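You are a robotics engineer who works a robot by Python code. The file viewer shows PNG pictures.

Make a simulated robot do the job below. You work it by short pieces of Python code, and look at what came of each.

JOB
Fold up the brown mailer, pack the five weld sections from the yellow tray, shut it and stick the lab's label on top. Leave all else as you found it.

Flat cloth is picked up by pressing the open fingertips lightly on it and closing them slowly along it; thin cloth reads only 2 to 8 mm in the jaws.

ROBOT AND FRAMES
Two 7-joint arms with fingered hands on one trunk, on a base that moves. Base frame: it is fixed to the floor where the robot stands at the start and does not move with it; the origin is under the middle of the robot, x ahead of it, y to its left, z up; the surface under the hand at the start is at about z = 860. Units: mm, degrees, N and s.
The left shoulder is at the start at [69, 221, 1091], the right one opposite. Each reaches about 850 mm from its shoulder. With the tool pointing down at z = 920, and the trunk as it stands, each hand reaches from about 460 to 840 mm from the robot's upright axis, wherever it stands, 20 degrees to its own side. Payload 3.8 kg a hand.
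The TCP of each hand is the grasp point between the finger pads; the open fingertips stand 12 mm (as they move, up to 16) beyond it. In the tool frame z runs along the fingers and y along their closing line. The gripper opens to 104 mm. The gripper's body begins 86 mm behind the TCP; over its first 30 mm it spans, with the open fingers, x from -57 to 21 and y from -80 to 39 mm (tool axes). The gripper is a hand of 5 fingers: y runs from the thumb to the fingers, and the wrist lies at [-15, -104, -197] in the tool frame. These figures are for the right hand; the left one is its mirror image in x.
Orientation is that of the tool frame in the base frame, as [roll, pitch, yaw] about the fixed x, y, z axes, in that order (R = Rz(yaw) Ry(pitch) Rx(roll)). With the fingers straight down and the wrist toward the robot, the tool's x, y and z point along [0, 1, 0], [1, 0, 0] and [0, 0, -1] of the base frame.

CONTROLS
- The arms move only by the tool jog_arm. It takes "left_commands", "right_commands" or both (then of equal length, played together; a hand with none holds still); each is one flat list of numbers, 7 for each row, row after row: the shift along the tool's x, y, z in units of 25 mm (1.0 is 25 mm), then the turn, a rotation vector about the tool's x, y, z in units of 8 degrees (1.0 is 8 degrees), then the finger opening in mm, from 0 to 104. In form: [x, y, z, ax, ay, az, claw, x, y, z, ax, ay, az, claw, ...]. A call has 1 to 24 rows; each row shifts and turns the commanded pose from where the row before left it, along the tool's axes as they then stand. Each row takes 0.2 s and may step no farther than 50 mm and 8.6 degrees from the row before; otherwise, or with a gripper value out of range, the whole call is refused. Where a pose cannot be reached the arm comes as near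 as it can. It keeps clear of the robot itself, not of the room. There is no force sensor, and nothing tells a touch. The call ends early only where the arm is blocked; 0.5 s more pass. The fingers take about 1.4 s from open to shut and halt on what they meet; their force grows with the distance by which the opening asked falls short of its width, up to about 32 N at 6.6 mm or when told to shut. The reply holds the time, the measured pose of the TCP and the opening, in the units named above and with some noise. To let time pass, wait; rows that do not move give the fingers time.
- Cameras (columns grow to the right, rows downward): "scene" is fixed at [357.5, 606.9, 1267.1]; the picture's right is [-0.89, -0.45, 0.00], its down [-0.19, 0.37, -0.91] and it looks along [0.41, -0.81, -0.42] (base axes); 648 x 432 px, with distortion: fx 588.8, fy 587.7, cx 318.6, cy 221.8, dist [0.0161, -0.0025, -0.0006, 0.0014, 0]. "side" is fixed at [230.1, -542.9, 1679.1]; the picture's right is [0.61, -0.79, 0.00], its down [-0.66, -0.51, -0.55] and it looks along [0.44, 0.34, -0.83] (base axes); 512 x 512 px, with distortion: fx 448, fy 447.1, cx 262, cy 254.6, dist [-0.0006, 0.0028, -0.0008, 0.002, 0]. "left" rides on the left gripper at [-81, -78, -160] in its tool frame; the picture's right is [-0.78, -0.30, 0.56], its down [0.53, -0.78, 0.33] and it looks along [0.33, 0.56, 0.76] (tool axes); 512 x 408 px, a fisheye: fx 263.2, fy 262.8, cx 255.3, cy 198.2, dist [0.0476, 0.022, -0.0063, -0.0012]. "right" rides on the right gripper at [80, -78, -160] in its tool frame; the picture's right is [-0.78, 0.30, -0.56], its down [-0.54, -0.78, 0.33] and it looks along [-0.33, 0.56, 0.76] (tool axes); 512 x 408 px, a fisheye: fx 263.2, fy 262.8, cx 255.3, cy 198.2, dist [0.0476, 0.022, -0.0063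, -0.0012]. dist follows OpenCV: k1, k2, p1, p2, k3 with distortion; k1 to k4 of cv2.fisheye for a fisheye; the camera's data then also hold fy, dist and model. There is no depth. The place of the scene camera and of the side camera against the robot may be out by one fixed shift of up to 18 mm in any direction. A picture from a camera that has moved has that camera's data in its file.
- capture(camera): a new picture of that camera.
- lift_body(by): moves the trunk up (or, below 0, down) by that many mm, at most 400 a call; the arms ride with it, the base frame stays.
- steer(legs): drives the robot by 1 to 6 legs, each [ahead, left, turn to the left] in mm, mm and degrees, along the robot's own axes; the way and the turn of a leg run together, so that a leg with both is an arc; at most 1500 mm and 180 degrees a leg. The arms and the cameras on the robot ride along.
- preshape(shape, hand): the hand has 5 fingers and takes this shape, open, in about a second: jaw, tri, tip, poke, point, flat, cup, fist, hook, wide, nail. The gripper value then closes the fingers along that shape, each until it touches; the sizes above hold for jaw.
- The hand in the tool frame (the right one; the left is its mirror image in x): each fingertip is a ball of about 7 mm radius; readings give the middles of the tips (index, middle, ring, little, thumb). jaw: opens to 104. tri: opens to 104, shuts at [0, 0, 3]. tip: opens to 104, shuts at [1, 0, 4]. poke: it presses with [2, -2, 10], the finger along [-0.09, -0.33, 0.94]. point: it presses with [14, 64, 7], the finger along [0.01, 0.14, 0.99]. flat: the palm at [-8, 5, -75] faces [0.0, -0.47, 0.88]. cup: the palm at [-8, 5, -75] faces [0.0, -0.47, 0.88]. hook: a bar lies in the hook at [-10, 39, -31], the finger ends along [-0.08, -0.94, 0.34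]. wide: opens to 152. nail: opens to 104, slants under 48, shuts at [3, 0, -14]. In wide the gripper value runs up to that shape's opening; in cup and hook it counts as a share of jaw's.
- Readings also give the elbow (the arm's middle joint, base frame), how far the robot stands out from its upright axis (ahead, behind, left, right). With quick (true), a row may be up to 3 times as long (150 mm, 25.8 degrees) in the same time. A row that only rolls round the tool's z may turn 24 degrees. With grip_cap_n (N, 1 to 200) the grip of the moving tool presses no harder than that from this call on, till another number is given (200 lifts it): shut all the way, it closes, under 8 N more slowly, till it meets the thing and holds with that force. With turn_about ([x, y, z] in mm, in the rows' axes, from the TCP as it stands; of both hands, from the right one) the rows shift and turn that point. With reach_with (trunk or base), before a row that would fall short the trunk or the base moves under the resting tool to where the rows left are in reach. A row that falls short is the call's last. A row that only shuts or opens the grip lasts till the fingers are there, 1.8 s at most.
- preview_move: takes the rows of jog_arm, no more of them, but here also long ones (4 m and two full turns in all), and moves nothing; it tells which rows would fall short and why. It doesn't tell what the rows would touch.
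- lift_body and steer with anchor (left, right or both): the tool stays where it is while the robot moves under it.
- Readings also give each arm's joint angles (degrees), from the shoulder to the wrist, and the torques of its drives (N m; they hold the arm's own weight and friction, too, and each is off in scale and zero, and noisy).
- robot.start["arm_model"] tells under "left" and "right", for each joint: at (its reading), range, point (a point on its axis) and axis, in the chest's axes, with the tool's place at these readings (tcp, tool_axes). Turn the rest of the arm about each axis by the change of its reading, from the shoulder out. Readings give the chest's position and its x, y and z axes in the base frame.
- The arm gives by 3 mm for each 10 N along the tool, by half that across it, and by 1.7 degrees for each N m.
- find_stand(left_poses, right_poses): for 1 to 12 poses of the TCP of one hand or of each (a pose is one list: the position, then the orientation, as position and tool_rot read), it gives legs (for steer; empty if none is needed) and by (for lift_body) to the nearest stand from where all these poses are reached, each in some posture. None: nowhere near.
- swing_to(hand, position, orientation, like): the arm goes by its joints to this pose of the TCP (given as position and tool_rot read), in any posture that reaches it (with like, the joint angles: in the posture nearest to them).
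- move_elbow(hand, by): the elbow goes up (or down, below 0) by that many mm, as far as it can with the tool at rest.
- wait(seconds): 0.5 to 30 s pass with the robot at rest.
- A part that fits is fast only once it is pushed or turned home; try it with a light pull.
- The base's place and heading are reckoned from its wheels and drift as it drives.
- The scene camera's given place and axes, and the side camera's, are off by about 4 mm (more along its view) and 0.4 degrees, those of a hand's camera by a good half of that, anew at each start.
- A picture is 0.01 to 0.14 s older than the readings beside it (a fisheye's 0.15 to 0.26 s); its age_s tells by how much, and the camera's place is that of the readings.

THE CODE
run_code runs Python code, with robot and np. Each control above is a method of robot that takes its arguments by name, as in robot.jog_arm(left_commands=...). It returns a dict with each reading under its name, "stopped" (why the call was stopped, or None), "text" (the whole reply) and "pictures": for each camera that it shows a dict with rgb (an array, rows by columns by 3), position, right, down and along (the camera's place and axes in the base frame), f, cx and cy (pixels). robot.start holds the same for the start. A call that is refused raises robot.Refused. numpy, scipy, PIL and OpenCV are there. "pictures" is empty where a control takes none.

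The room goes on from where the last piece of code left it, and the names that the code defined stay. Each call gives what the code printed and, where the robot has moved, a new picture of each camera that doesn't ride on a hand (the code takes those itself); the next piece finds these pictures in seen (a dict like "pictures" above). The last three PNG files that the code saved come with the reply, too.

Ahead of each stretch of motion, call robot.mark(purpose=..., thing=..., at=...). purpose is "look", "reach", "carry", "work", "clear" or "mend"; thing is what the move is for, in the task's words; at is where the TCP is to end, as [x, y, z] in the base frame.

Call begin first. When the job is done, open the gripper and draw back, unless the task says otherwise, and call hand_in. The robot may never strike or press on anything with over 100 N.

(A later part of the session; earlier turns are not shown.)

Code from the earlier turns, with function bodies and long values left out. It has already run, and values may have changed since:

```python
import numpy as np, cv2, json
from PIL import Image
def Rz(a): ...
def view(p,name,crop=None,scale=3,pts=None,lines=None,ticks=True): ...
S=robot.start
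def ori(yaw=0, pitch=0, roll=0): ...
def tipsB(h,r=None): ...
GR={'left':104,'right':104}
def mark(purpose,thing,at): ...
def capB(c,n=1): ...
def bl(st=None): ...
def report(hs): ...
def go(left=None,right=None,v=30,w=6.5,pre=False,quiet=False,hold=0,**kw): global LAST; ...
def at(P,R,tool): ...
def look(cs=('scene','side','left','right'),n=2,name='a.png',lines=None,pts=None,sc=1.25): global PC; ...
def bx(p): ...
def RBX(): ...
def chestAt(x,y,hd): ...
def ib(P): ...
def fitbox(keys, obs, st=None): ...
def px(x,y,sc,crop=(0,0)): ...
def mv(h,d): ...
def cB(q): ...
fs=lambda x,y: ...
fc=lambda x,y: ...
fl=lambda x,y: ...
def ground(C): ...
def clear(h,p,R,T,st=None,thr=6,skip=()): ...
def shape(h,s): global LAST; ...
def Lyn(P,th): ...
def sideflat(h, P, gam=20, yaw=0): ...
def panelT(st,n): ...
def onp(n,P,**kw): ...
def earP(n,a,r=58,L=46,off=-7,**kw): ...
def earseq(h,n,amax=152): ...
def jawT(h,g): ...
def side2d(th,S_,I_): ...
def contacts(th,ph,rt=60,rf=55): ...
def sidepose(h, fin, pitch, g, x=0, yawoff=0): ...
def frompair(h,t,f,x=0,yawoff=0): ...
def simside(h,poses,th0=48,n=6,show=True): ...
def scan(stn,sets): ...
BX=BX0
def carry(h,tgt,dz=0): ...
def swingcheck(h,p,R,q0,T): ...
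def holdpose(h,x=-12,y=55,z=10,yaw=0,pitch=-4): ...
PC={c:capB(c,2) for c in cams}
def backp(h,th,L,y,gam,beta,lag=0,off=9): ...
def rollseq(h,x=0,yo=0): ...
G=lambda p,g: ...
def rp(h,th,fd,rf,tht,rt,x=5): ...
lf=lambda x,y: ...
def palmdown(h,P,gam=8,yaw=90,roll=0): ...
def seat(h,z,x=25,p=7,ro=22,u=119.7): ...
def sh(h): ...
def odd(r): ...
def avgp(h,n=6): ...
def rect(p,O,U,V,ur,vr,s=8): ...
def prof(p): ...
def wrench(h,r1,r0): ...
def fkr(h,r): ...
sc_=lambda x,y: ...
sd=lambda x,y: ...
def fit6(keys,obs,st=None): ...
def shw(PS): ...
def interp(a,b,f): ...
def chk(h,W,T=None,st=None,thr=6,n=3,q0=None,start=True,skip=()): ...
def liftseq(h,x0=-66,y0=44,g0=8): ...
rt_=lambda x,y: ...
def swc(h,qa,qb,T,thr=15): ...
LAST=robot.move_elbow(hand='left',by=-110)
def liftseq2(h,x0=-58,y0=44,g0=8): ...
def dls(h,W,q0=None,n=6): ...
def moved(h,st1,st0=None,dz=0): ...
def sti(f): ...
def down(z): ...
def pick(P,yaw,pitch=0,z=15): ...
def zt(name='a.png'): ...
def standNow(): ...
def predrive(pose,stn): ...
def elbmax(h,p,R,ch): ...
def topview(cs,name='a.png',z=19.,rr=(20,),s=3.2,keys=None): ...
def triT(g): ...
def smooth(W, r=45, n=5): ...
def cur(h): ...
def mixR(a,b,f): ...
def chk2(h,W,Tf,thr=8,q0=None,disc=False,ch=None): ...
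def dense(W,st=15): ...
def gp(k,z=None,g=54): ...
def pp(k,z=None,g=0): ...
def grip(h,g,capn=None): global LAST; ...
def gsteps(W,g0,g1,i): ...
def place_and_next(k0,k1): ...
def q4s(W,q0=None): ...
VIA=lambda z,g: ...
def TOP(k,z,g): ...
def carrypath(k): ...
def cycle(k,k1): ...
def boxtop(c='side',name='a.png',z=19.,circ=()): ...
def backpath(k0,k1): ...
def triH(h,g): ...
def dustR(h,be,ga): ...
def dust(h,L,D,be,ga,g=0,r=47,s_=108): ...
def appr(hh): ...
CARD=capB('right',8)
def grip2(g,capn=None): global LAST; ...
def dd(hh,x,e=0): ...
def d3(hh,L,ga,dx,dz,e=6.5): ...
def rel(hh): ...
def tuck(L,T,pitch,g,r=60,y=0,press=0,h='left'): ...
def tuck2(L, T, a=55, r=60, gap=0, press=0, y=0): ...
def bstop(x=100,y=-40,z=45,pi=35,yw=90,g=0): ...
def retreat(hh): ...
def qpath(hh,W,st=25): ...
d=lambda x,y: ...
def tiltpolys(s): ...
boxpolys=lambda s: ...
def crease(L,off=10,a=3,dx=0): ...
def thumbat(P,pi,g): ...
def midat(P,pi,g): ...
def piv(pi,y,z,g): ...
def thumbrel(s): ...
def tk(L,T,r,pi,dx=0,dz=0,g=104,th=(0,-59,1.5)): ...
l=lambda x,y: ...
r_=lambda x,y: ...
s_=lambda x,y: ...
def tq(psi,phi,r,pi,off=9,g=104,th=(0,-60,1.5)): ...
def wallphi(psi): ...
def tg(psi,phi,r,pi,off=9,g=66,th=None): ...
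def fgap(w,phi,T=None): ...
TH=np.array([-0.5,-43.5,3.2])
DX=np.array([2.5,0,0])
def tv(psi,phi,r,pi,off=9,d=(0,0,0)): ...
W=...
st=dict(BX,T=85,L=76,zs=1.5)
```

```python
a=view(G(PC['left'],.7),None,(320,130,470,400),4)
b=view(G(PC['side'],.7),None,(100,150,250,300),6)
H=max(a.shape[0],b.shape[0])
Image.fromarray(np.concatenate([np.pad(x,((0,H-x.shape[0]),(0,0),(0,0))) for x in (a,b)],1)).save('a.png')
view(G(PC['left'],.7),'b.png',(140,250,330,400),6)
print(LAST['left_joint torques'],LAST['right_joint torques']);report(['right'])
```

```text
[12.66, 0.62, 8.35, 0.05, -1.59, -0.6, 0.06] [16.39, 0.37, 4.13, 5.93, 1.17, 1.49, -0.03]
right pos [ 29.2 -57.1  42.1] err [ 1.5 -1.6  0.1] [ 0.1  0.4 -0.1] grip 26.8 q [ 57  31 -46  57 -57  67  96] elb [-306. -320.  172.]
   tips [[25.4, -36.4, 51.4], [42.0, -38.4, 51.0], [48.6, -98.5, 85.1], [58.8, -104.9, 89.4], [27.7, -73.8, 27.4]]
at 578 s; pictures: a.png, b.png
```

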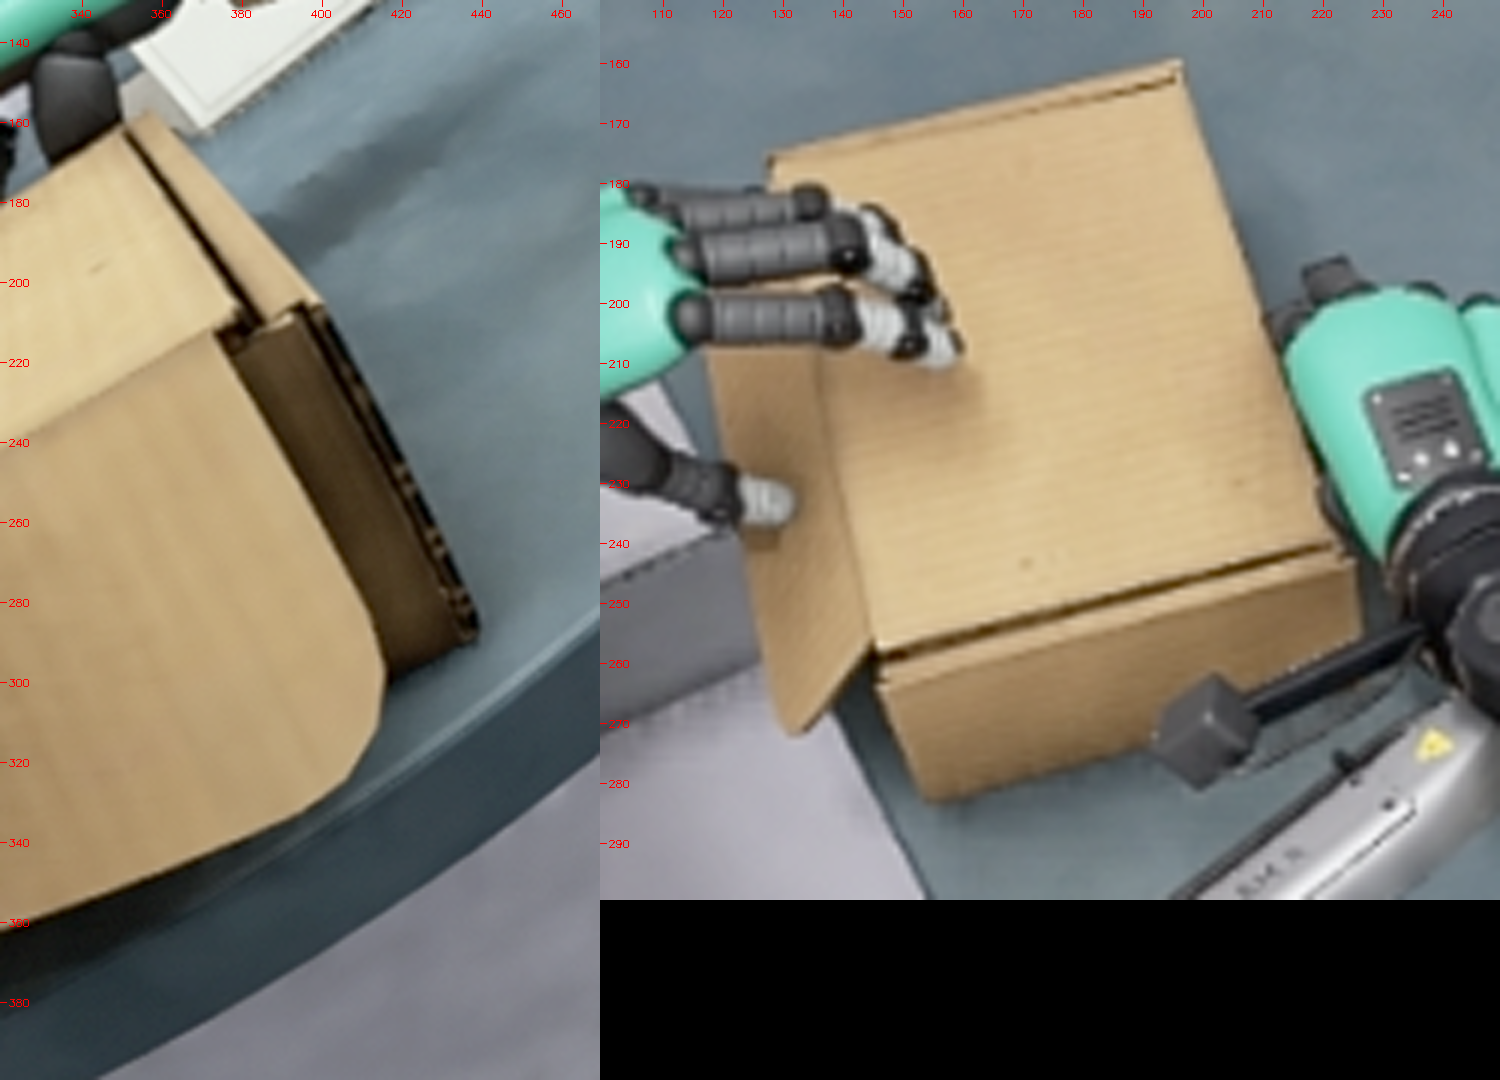

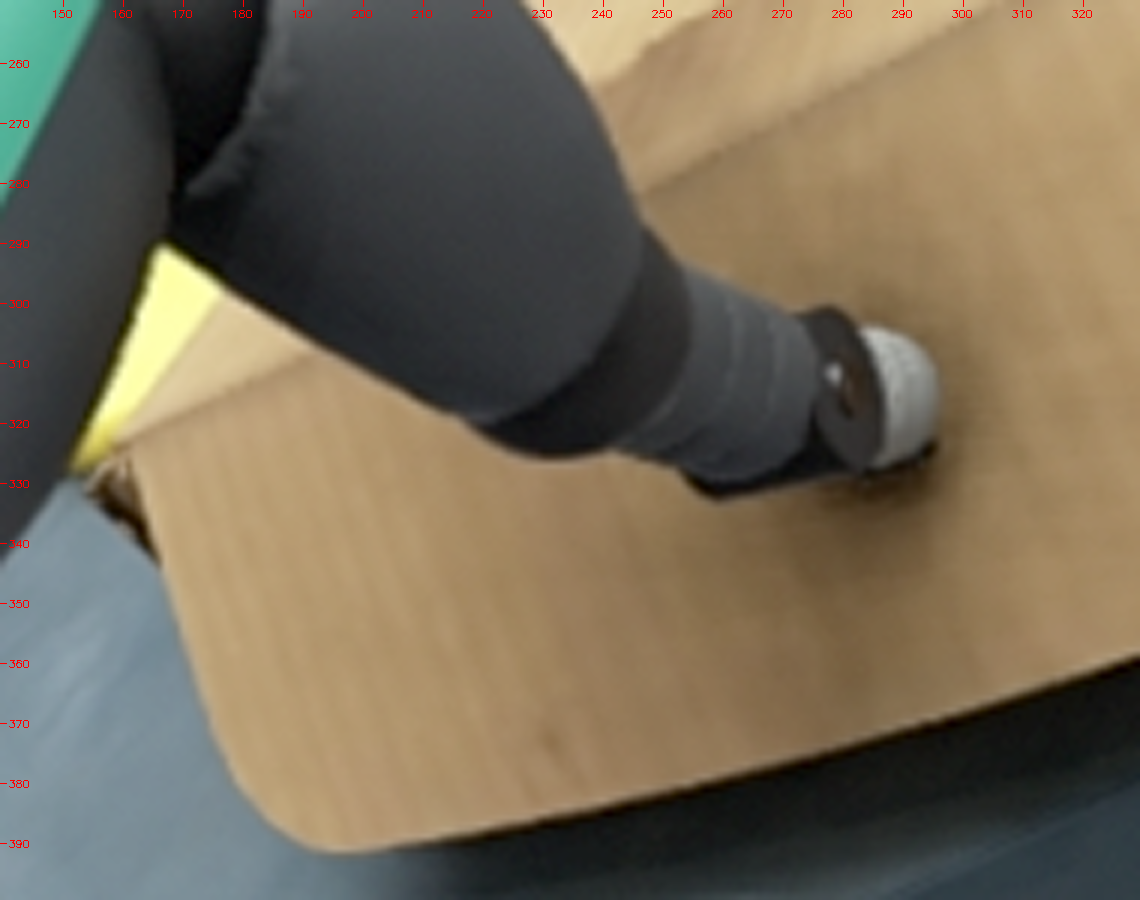

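```python
l=lambda x,y:px(x,y,4,(320,130)); s_=lambda x,y:px(x-600,y,6,(100,150)); l2=lambda x,y:px(x,y,6,(140,250))
obsL=[('left',l(152,113),'Or',2),('left',l(323,305),'Or',1),('left',l(478,638),'Or',0),('left',l(213,333),'T',0),('left',l(150,872),'T',(3,4)),('left',l2(600,822),'T',(3,4)),('left',l2(1100,668),'T',(3,4)),('left',l(5,440),'L',(1,2)),('left',l2(250,380),'L',(1,2)),('left',l(320,530),'T',(0,1))]
obsS=[('side',s_(1180,60),'Ol',2),('side',s_(882,688),'Or',1),('side',s_(930,800),'Or',0),('side',s_(1355,565),'Or',2),('side',s_(870,640),'T',0),('side',s_(752,600),'T',(3,4)),('side',s_(770,156),'Ol',1)]
s0=dict(BX,zs=1.5,T=50,L=86)
sL=fitbox(['x','y','yaw','T','L'],obsL,s0);sS=fitbox(['x','y','yaw','T','L'],obsS,s0)
sA=fitbox(['x','y','yaw','T','L'],obsL+obsS,s0)
for s in (sL,sA): thumbrel(s)
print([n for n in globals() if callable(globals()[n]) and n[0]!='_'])
```

```text
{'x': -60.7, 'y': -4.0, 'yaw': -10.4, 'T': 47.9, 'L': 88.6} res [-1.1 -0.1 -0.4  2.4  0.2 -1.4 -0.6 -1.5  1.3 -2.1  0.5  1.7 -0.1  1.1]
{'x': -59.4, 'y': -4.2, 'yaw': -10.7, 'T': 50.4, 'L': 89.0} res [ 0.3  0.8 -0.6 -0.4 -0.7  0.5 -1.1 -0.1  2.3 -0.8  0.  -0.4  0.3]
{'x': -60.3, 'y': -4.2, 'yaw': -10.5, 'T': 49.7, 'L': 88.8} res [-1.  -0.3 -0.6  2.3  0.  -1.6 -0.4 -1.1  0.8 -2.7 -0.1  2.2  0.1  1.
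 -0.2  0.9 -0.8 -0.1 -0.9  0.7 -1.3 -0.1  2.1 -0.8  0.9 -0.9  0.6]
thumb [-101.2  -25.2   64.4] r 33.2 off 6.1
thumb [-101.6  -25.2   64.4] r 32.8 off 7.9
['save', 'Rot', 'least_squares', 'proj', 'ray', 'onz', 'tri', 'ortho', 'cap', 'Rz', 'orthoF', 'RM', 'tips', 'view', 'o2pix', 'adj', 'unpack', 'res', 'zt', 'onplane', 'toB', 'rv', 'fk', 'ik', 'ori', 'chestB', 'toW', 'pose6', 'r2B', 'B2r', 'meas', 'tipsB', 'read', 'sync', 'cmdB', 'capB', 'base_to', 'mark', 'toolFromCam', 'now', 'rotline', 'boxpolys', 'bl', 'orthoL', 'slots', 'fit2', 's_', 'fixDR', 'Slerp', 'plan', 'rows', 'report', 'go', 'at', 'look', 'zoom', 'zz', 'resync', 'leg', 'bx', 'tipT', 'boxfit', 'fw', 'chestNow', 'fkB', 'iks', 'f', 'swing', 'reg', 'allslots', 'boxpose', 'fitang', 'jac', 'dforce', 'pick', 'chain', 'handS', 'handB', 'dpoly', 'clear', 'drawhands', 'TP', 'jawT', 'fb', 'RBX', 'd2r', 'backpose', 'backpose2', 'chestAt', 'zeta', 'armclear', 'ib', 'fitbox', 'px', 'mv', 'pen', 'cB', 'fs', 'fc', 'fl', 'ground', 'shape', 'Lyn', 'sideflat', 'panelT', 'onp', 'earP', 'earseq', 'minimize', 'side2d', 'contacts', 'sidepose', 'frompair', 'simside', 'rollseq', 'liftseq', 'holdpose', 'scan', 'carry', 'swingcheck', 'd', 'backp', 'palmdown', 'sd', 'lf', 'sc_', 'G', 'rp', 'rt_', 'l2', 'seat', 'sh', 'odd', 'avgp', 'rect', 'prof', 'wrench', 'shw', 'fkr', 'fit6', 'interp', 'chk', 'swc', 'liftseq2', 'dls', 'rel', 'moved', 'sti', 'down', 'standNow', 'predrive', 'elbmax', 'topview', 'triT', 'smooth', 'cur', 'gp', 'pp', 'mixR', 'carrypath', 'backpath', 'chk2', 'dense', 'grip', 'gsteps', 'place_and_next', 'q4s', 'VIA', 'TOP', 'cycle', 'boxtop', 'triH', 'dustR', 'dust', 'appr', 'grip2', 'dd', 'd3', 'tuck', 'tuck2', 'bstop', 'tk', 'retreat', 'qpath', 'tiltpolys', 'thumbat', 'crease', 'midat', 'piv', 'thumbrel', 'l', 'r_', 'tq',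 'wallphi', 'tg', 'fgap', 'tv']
at 578 s; pictures: none, as the robot has not moved
```

```python
PC['left']=capB('left',6)
P=boxpolys(sL)
outer=lambda n,pts:[ (Rz(sL['yaw'])@(panelT(sL,n)@np.r_[p,1.])[:3]+[sL['x'],sL['y'],0]) for p in pts]
Fo=outer('F',[(-78.5,-119,0),(-156.5,-119,0),(-156.5,0,0)])
a=view(G(PC['left'],.5),None,(360,190,420,250),12)
b=view(G(PC['left'],.5),None,(360,190,420,250),12,lines=[Fo,P['T'],P['L'],P['Or']])
c=view(G(PC['left'],.5),None,(140,305,200,365),12)
d=view(G(PC['left'],.5),None,(140,305,200,365),12,lines=[P['F'],P['T'],P['L'],P['Ol']])
Image.fromarray(np.concatenate([np.concatenate([a,b],1),np.concatenate([c,d],1)],0)).save('a.png')
```

```text
at 578 s; pictures: a.png
```

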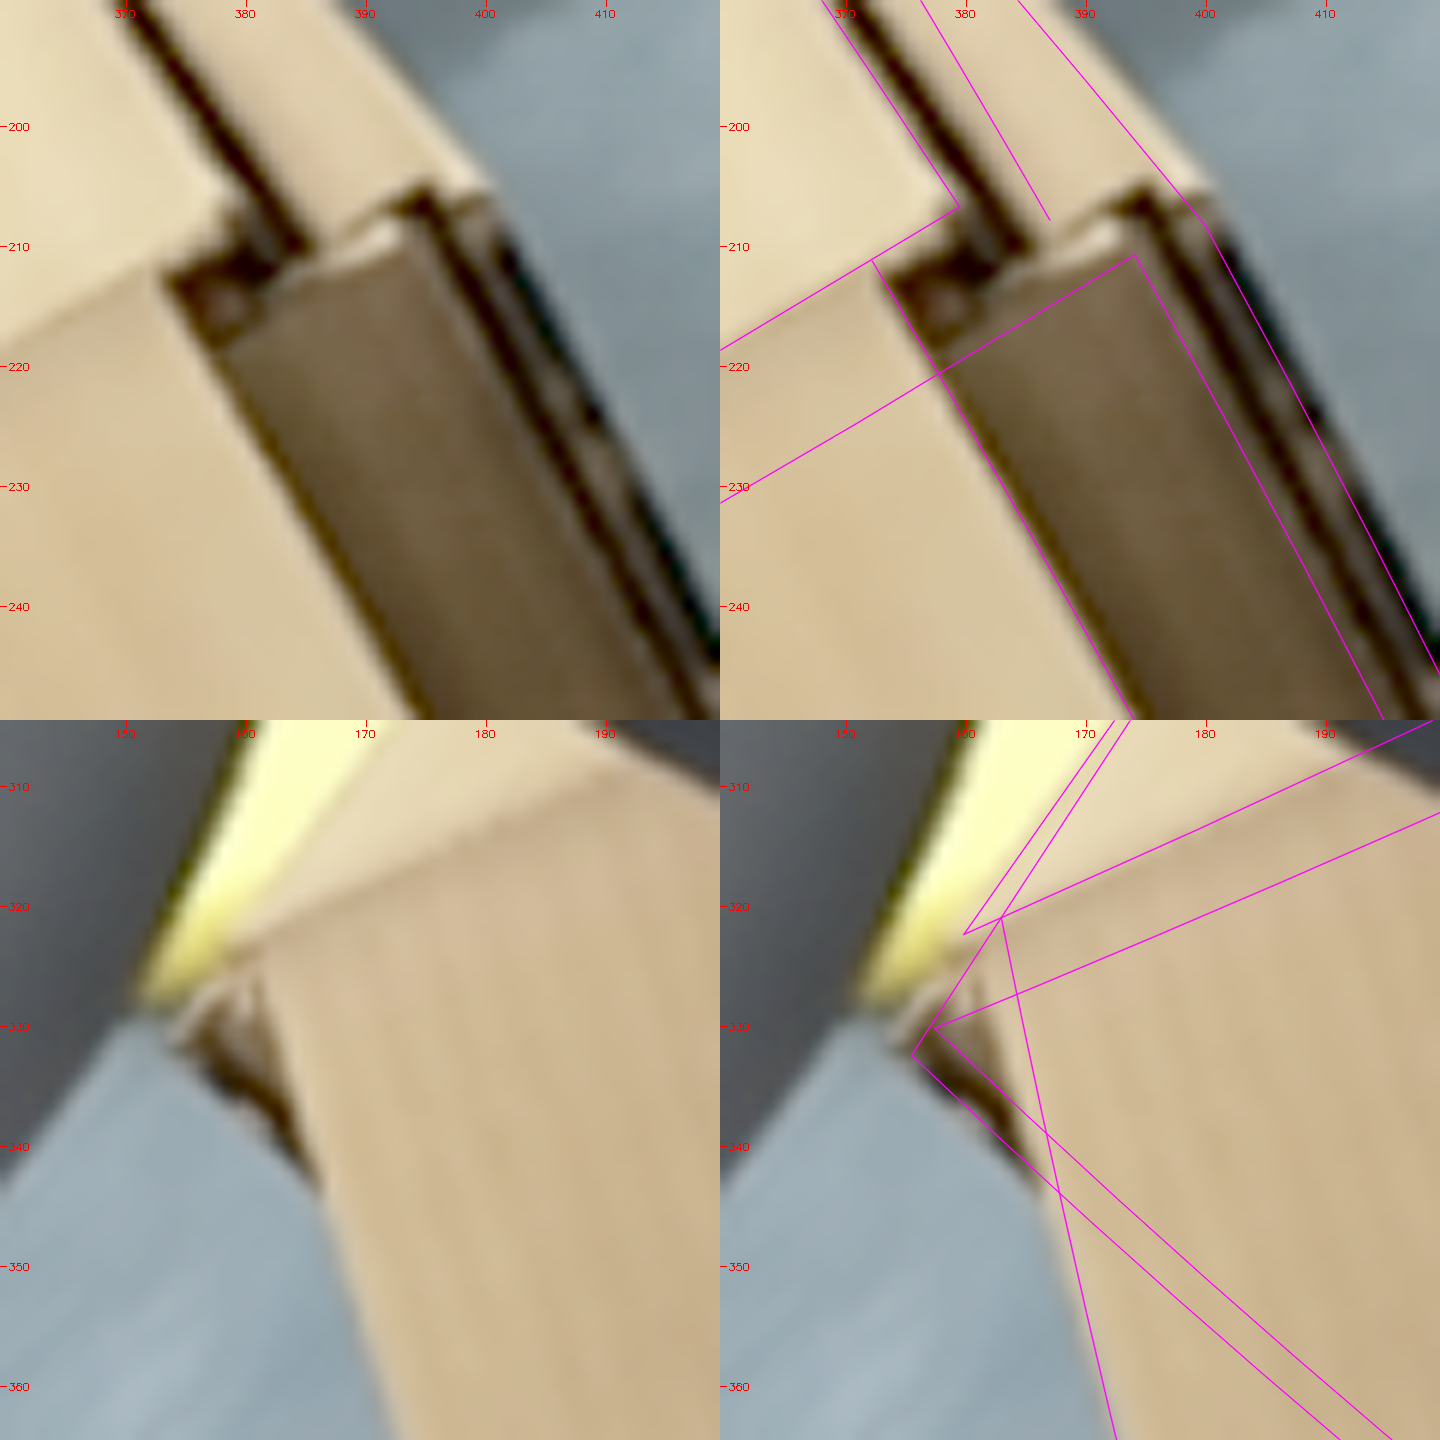

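```python
BX.update(x=-60.3,y=-4.2,yaw=-10.5,T=50,L=88.8)
YT=-19
def tx(x,z,pi,g=76): R=RBX()@ori(0,pi);return at(bx((x,YT,z)),R,TH),R,g
print(ib(tipsB('right')).round(1)[0], ib(cur('left')[0]+cur('left')[1]@TH).round(1))
W=[tx(-103,60,48),tx(-117,43,51),tx(-112,40,52),tx(-104,42,52),tx(-98,45,52)]
for w in W: print(fgap(w,7)[1])
mark('mend','tuck flap of the mailer lid: push it in low, near its tip',W[-1][0])
go(left=W,v=9)
st=dict(BX,T=70,L=84,zs=1.5);look(('left','side','right','scene'),lines=bl(st));thumbrel(st);print(LAST['left_fingertips'])
```

```text
[ 90.2 -16.   51.4] [-90.1 -26.4  68.7]
(124, np.float64(19.8))
(140, np.float64(3.9))
(136, np.float64(2.4))
(128, np.float64(5.3))
(123, np.float64(9.0))
left pos [-141.2   -6.6   85.3] err [-5.   2.3  4.1] [-0.2  1.1 -0.2] grip 77.2 q [  74   26 -111  126  -31  -95  102] elb [-284.  360.  210.]
   tips [[-111.2, -18.3, 117.9], [-109.0, -1.0, 117.6], [-108.2, 15.1, 120.2], [-114.5, 32.0, 130.6], [-170.5, 1.4, 44.8]]
thumb [-109.4  -14.6   44.8] r 62.2 off 9.9
[[-6.1, 45.2, 4.1], [11.3, 44.4, 3.4], [27.2, 45.1, 0.0], [42.6, 47.4, -13.9], [2.7, -50.5, 1.9]]
at 580 s; pictures: scene, side, a.png
```

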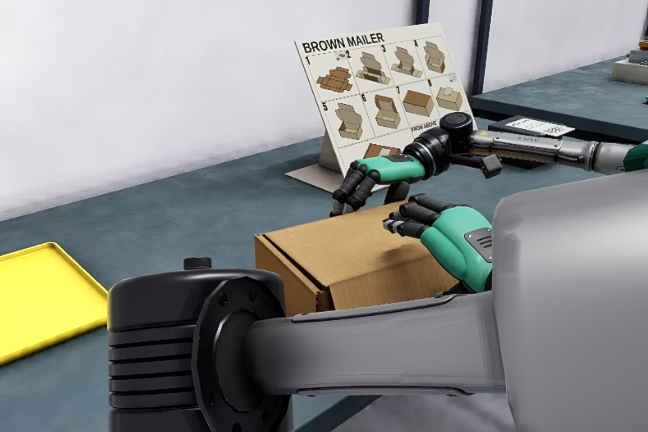

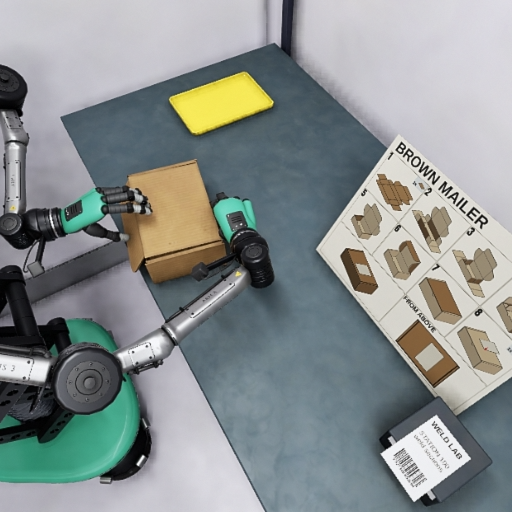

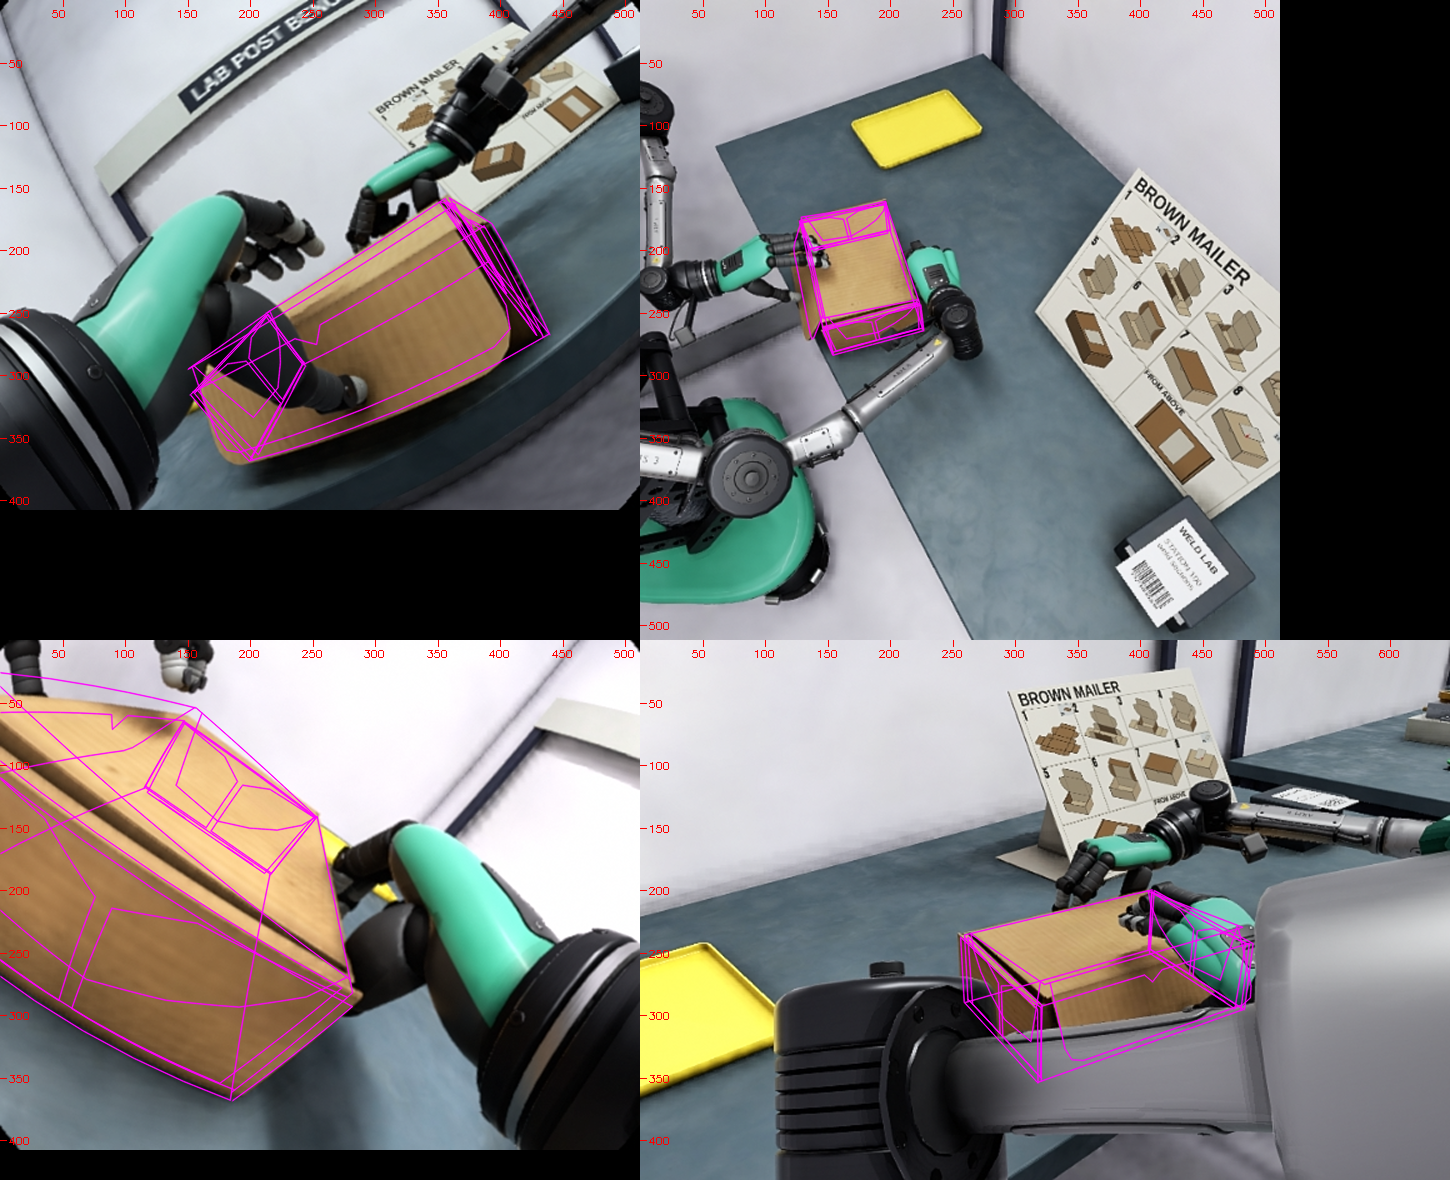

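```python
W=[tx(-106,46,52),tx(-110,50,52),tx(-111,58,51),tx(-110.5,71,50),tx(-108,85,48)]
mark('mend','tuck flap of the mailer lid: lift it off the front wall',W[-1][0])
go(left=W,v=9)
st=dict(BX,T=64,L=75,zs=1.5);look(('left','side','right','scene'),lines=bl(st));thumbrel(st);print(LAST['left_fingertips'])
```

```text
left pos [-144.2   -6.9  117.7] err [-0.6  0.7 -1.8] [-0.1  0.1  0.1] grip 76.1 q [  76   27 -106  131  -24  -96   97] elb [-283.  366.  226.]
   tips [[-112.5, -18.9, 148.5], [-110.4, -1.6, 148.3], [-109.5, 14.4, 151.1], [-115.4, 31.2, 162.1], [-171.7, -2.3, 82.0]]
thumb [-109.9  -18.5   82. ] r 55.6 off 6.1
[[-6.1, 45.2, 4.1], [11.3, 44.4, 3.4], [27.2, 45.1, 0.0], [42.6, 47.4, -13.9], [-0.4, -45.2, 3.2]]
at 582 s; pictures: scene, side, a.png
```

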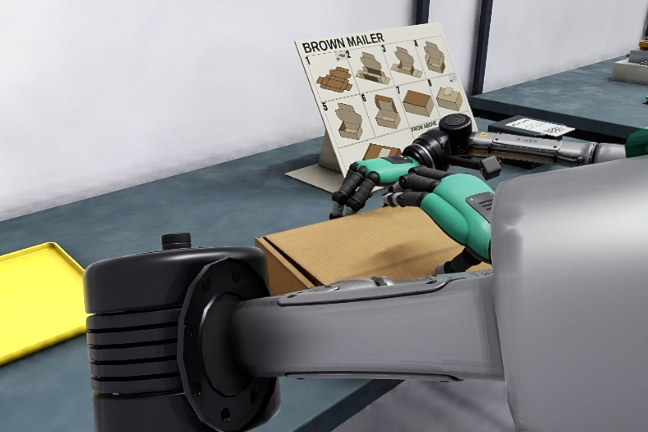

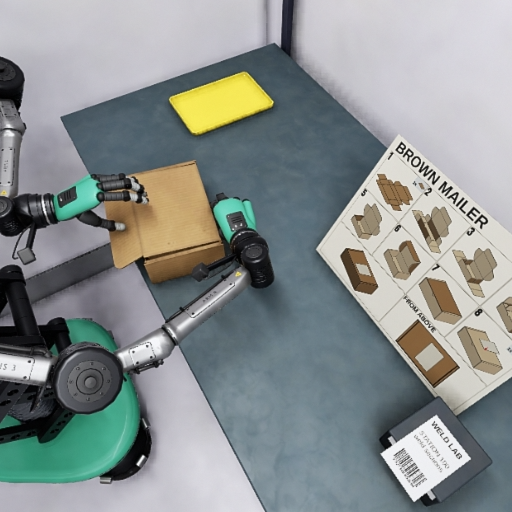

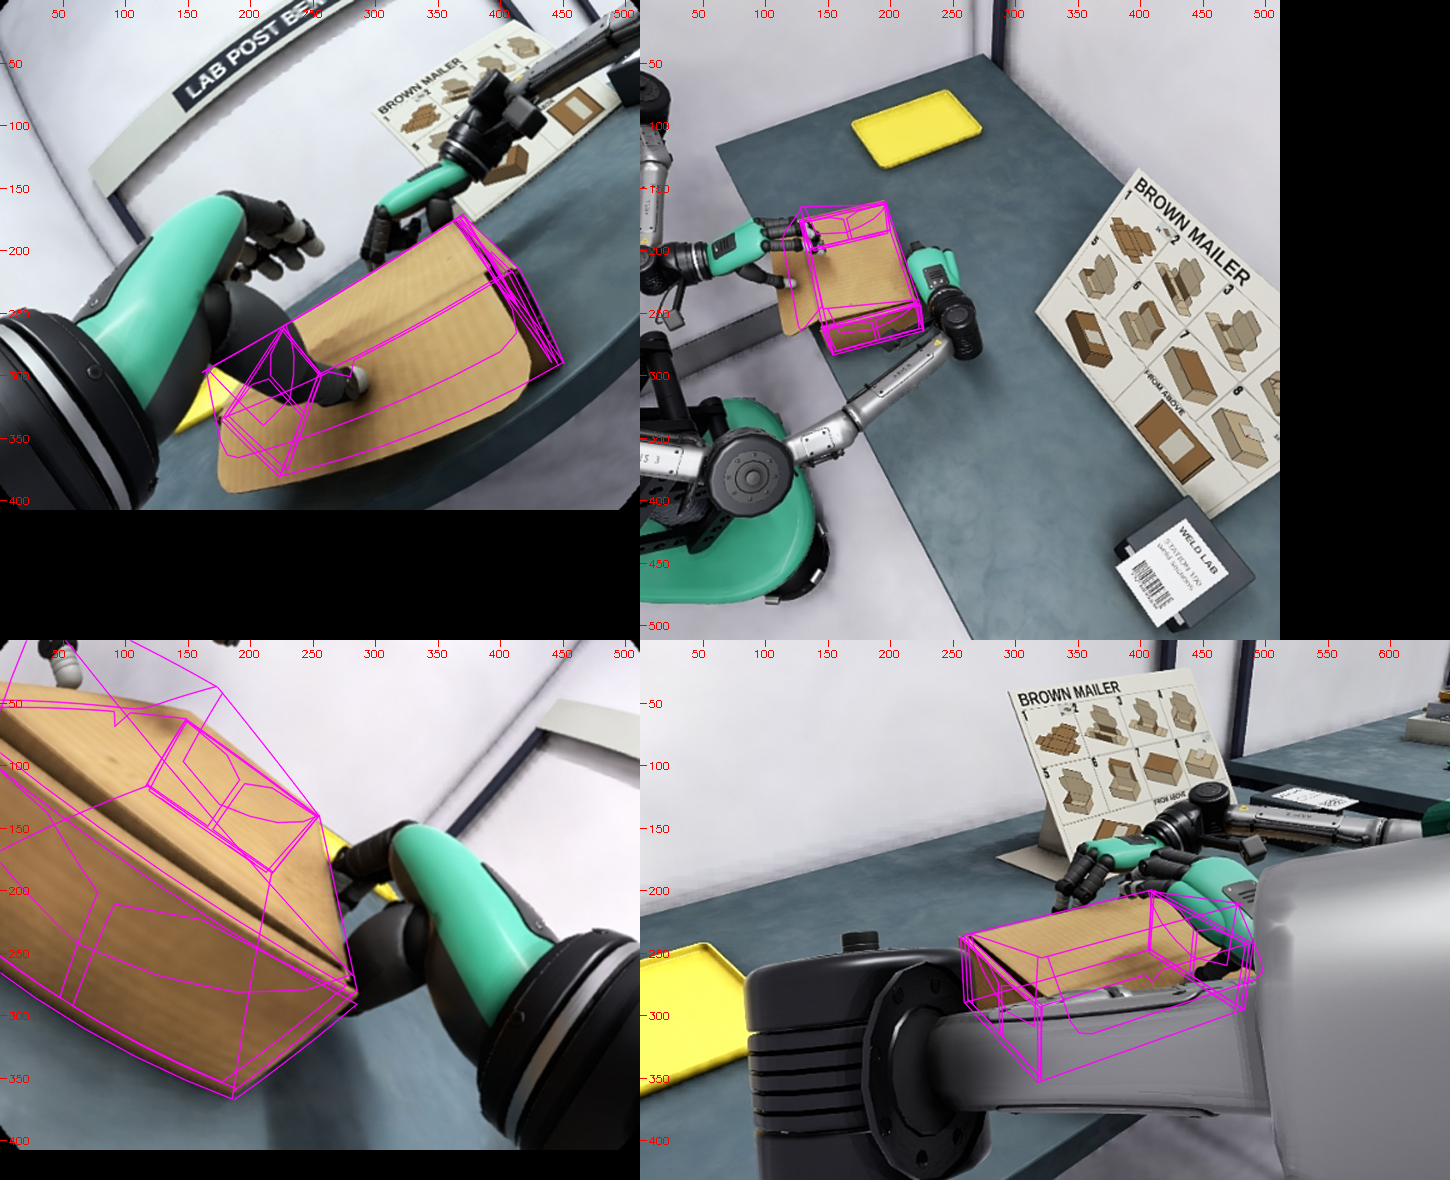

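```python
a=view(G(PC['left'],.7),None,(320,140,470,410),4)
b=view(G(PC['side'],.7),None,(90,150,240,300),6)
H=max(a.shape[0],b.shape[0])
Image.fromarray(np.concatenate([np.pad(x,((0,H-x.shape[0]),(0,0),(0,0))) for x in (a,b)],1)).save('a.png')
view(G(PC['left'],.7),'b.png',(150,260,340,408),6)
view(G(CARD,.8),'c.png',None,2.5)
```

```text
at 582 s; pictures: a.png, b.png, c.png
```

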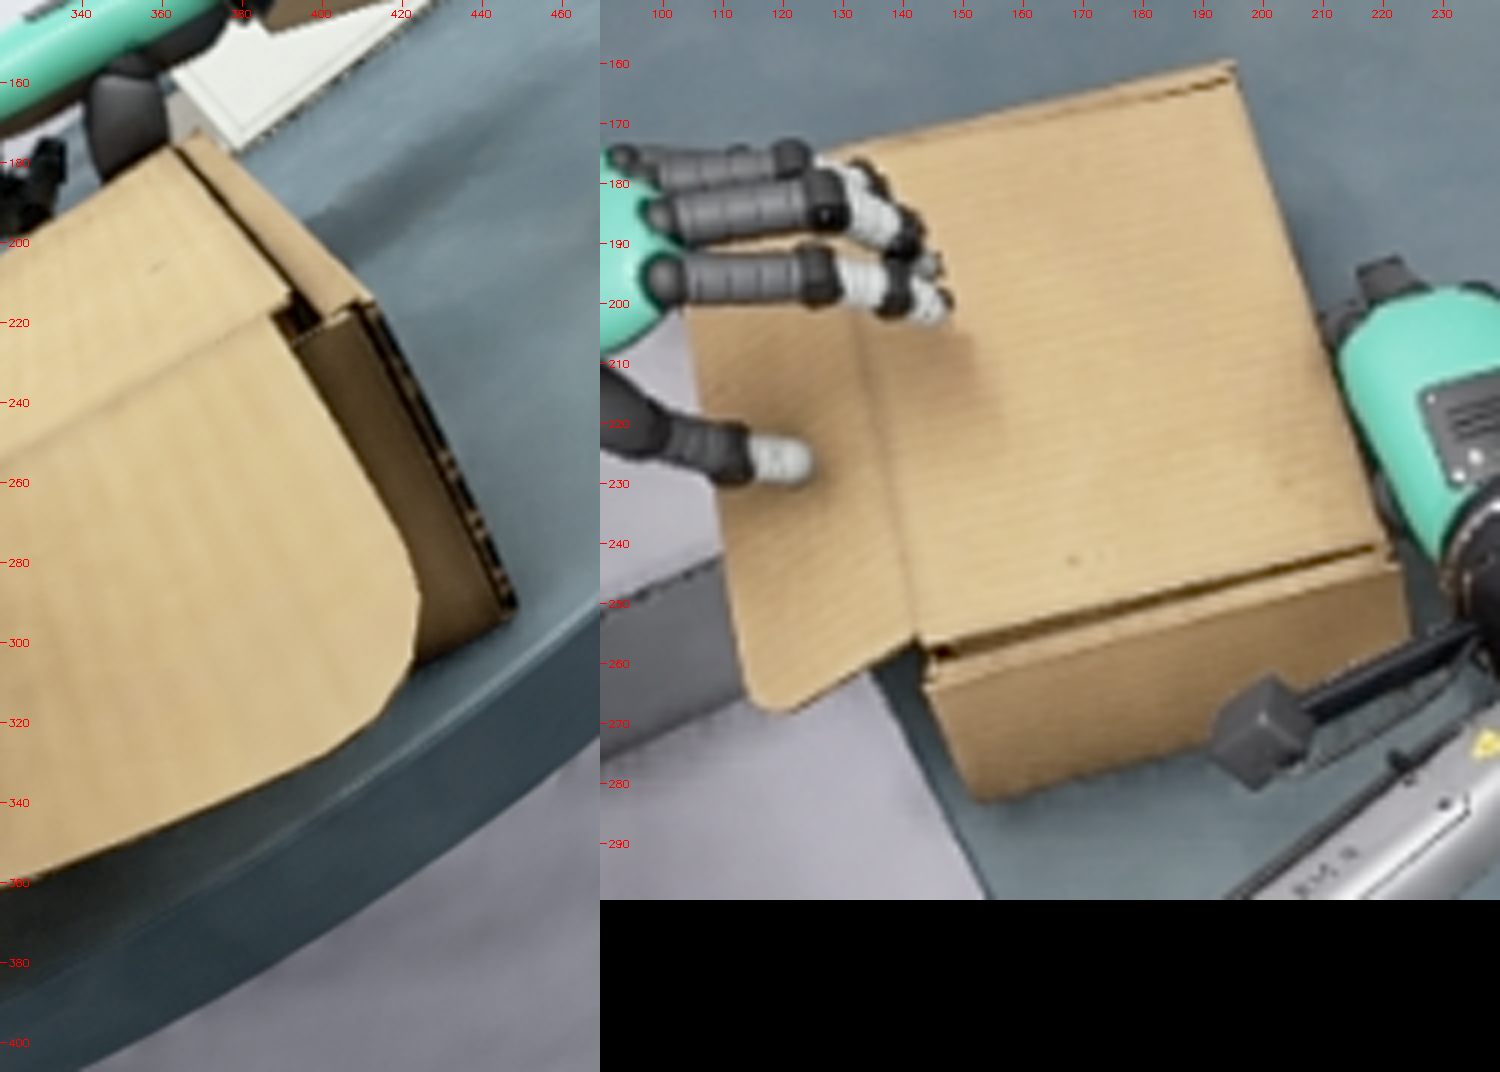

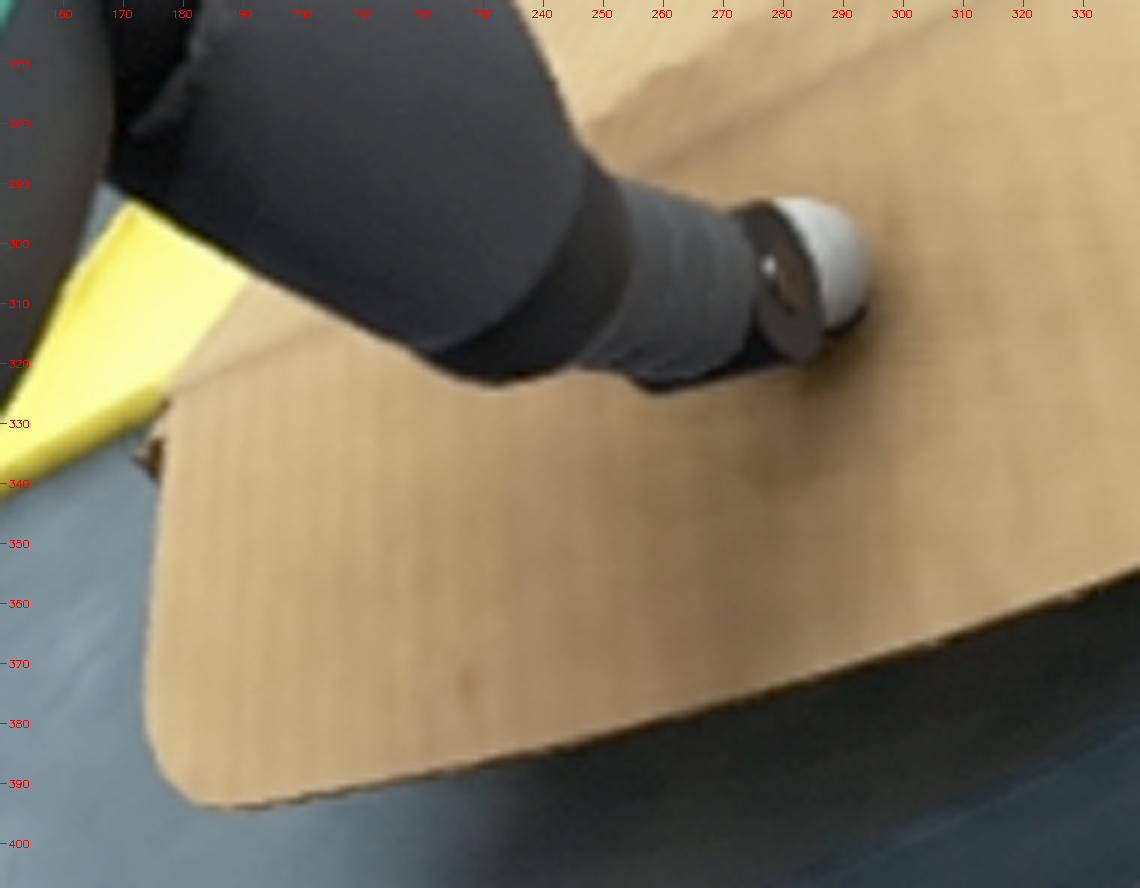

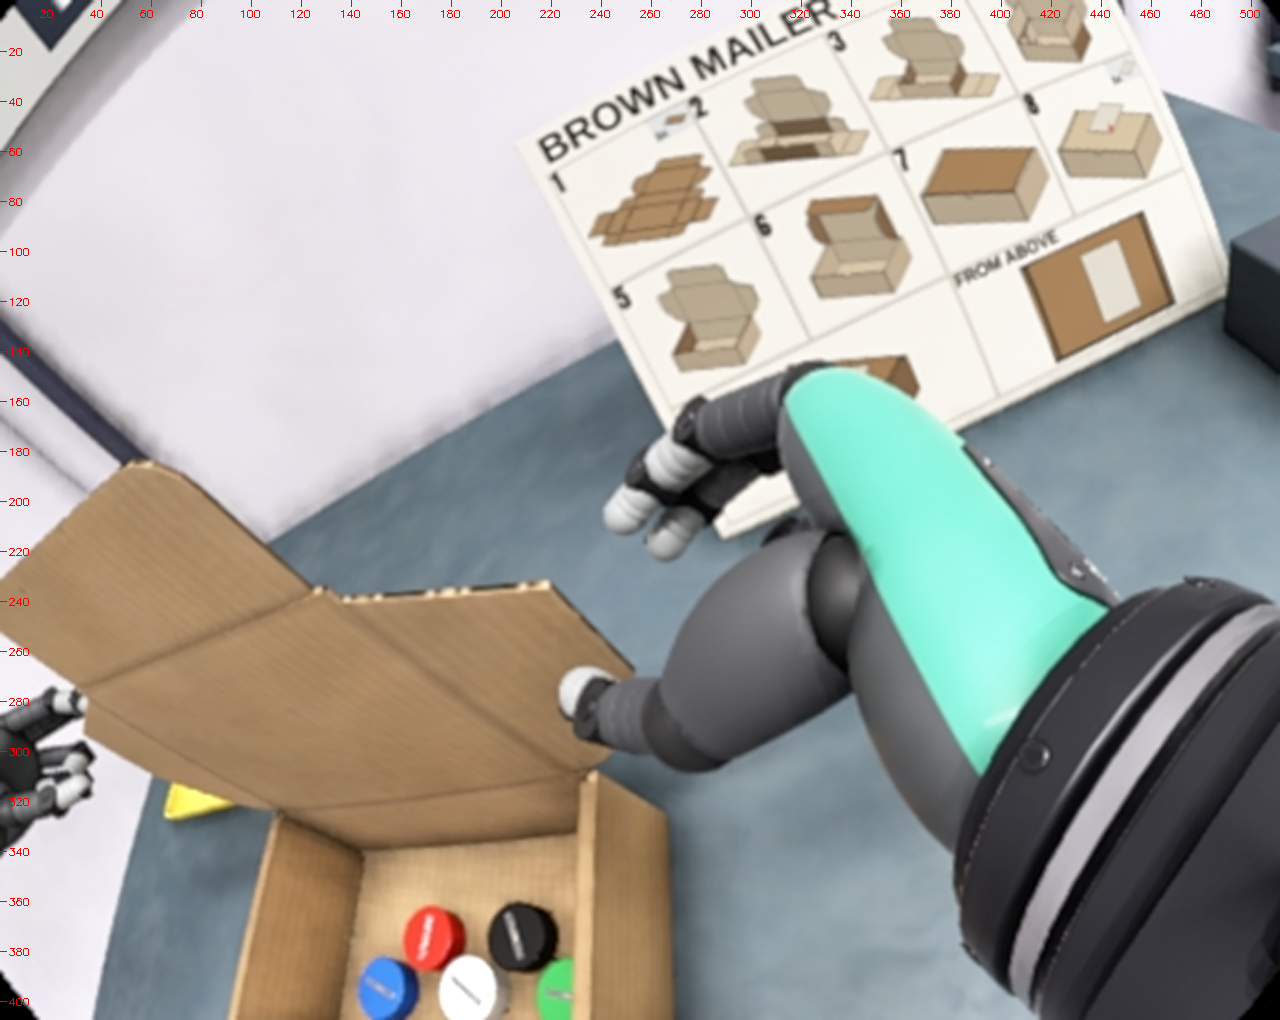

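```python
TH=np.array([0.2,-58.7,2.1])
def tx(x,z,pi,g=104,th=None): R=RBX()@ori(0,pi);return at(bx((x,YT,z)),R,TH if th is None else th),R,g
print(ib(cur('left')[0]+cur('left')[1]@TH).round(1))
GR['left']=104
W=[tx(-121,66,45),tx(-125,52,41),tx(-124,40,38)]
for w in W: print(fgap(w,3)[1],clear('left',w[0],w[1],jawT('left',104),dict(BX,L=88,T=48),6))
mark('mend','tuck flap of the mailer lid: take it by its free edge',W[-1][0])
go(left=W,v=10)
st=dict(BX,T=49,L=88,zs=1.5);look(('left','side'),lines=None,n=4);thumbrel(st);print(LAST['left_fingertips'])
a=view(G(PC['left'],.7),None,(320,140,470,410),4)
b=view(G(PC['side'],.7),None,(90,150,240,300),6)
H=max(a.shape[0],b.shape[0])
Image.fromarray(np.concatenate([np.pad(x,((0,H-x.shape[0]),(0,0),(0,0))) for x in (a,b)],1)).save('a.png')
view(G(PC['left'],.7),'b.png',(150,260,340,408),6)
```

```text
[-119.   -18.3   74.4]
(118, np.float64(52.8)) 
(116, np.float64(32.8)) thumb3/T:4
(110, np.float64(16.2)) thumb3/T:-5
left pos [-142.6   -7.8   77.3] err [-1.1  0.9 -0.5] [ 0.2  0.4 -0. ] grip 94.3 q [  75   28 -104  129  -14  -92   96] elb [-286.  365.  217.]
   tips [[-97.0, -22.7, 110.3], [-92.5, -6.0, 110.7], [-90.8, 10.1, 113.9], [-101.5, 28.3, 126.7], [-188.4, 0.3, 39.8]]
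thumb [-126.8  -19.    39.8] r 69.7 off 7.3
[[-6.3, 57.8, 2.9], [11.0, 59.2, 3.4], [27.1, 60.1, 0.1], [43.1, 56.9, -18.5], [-0.5, -59.7, 1.3]]
at 584 s; pictures: scene, side, a.png, b.png
```

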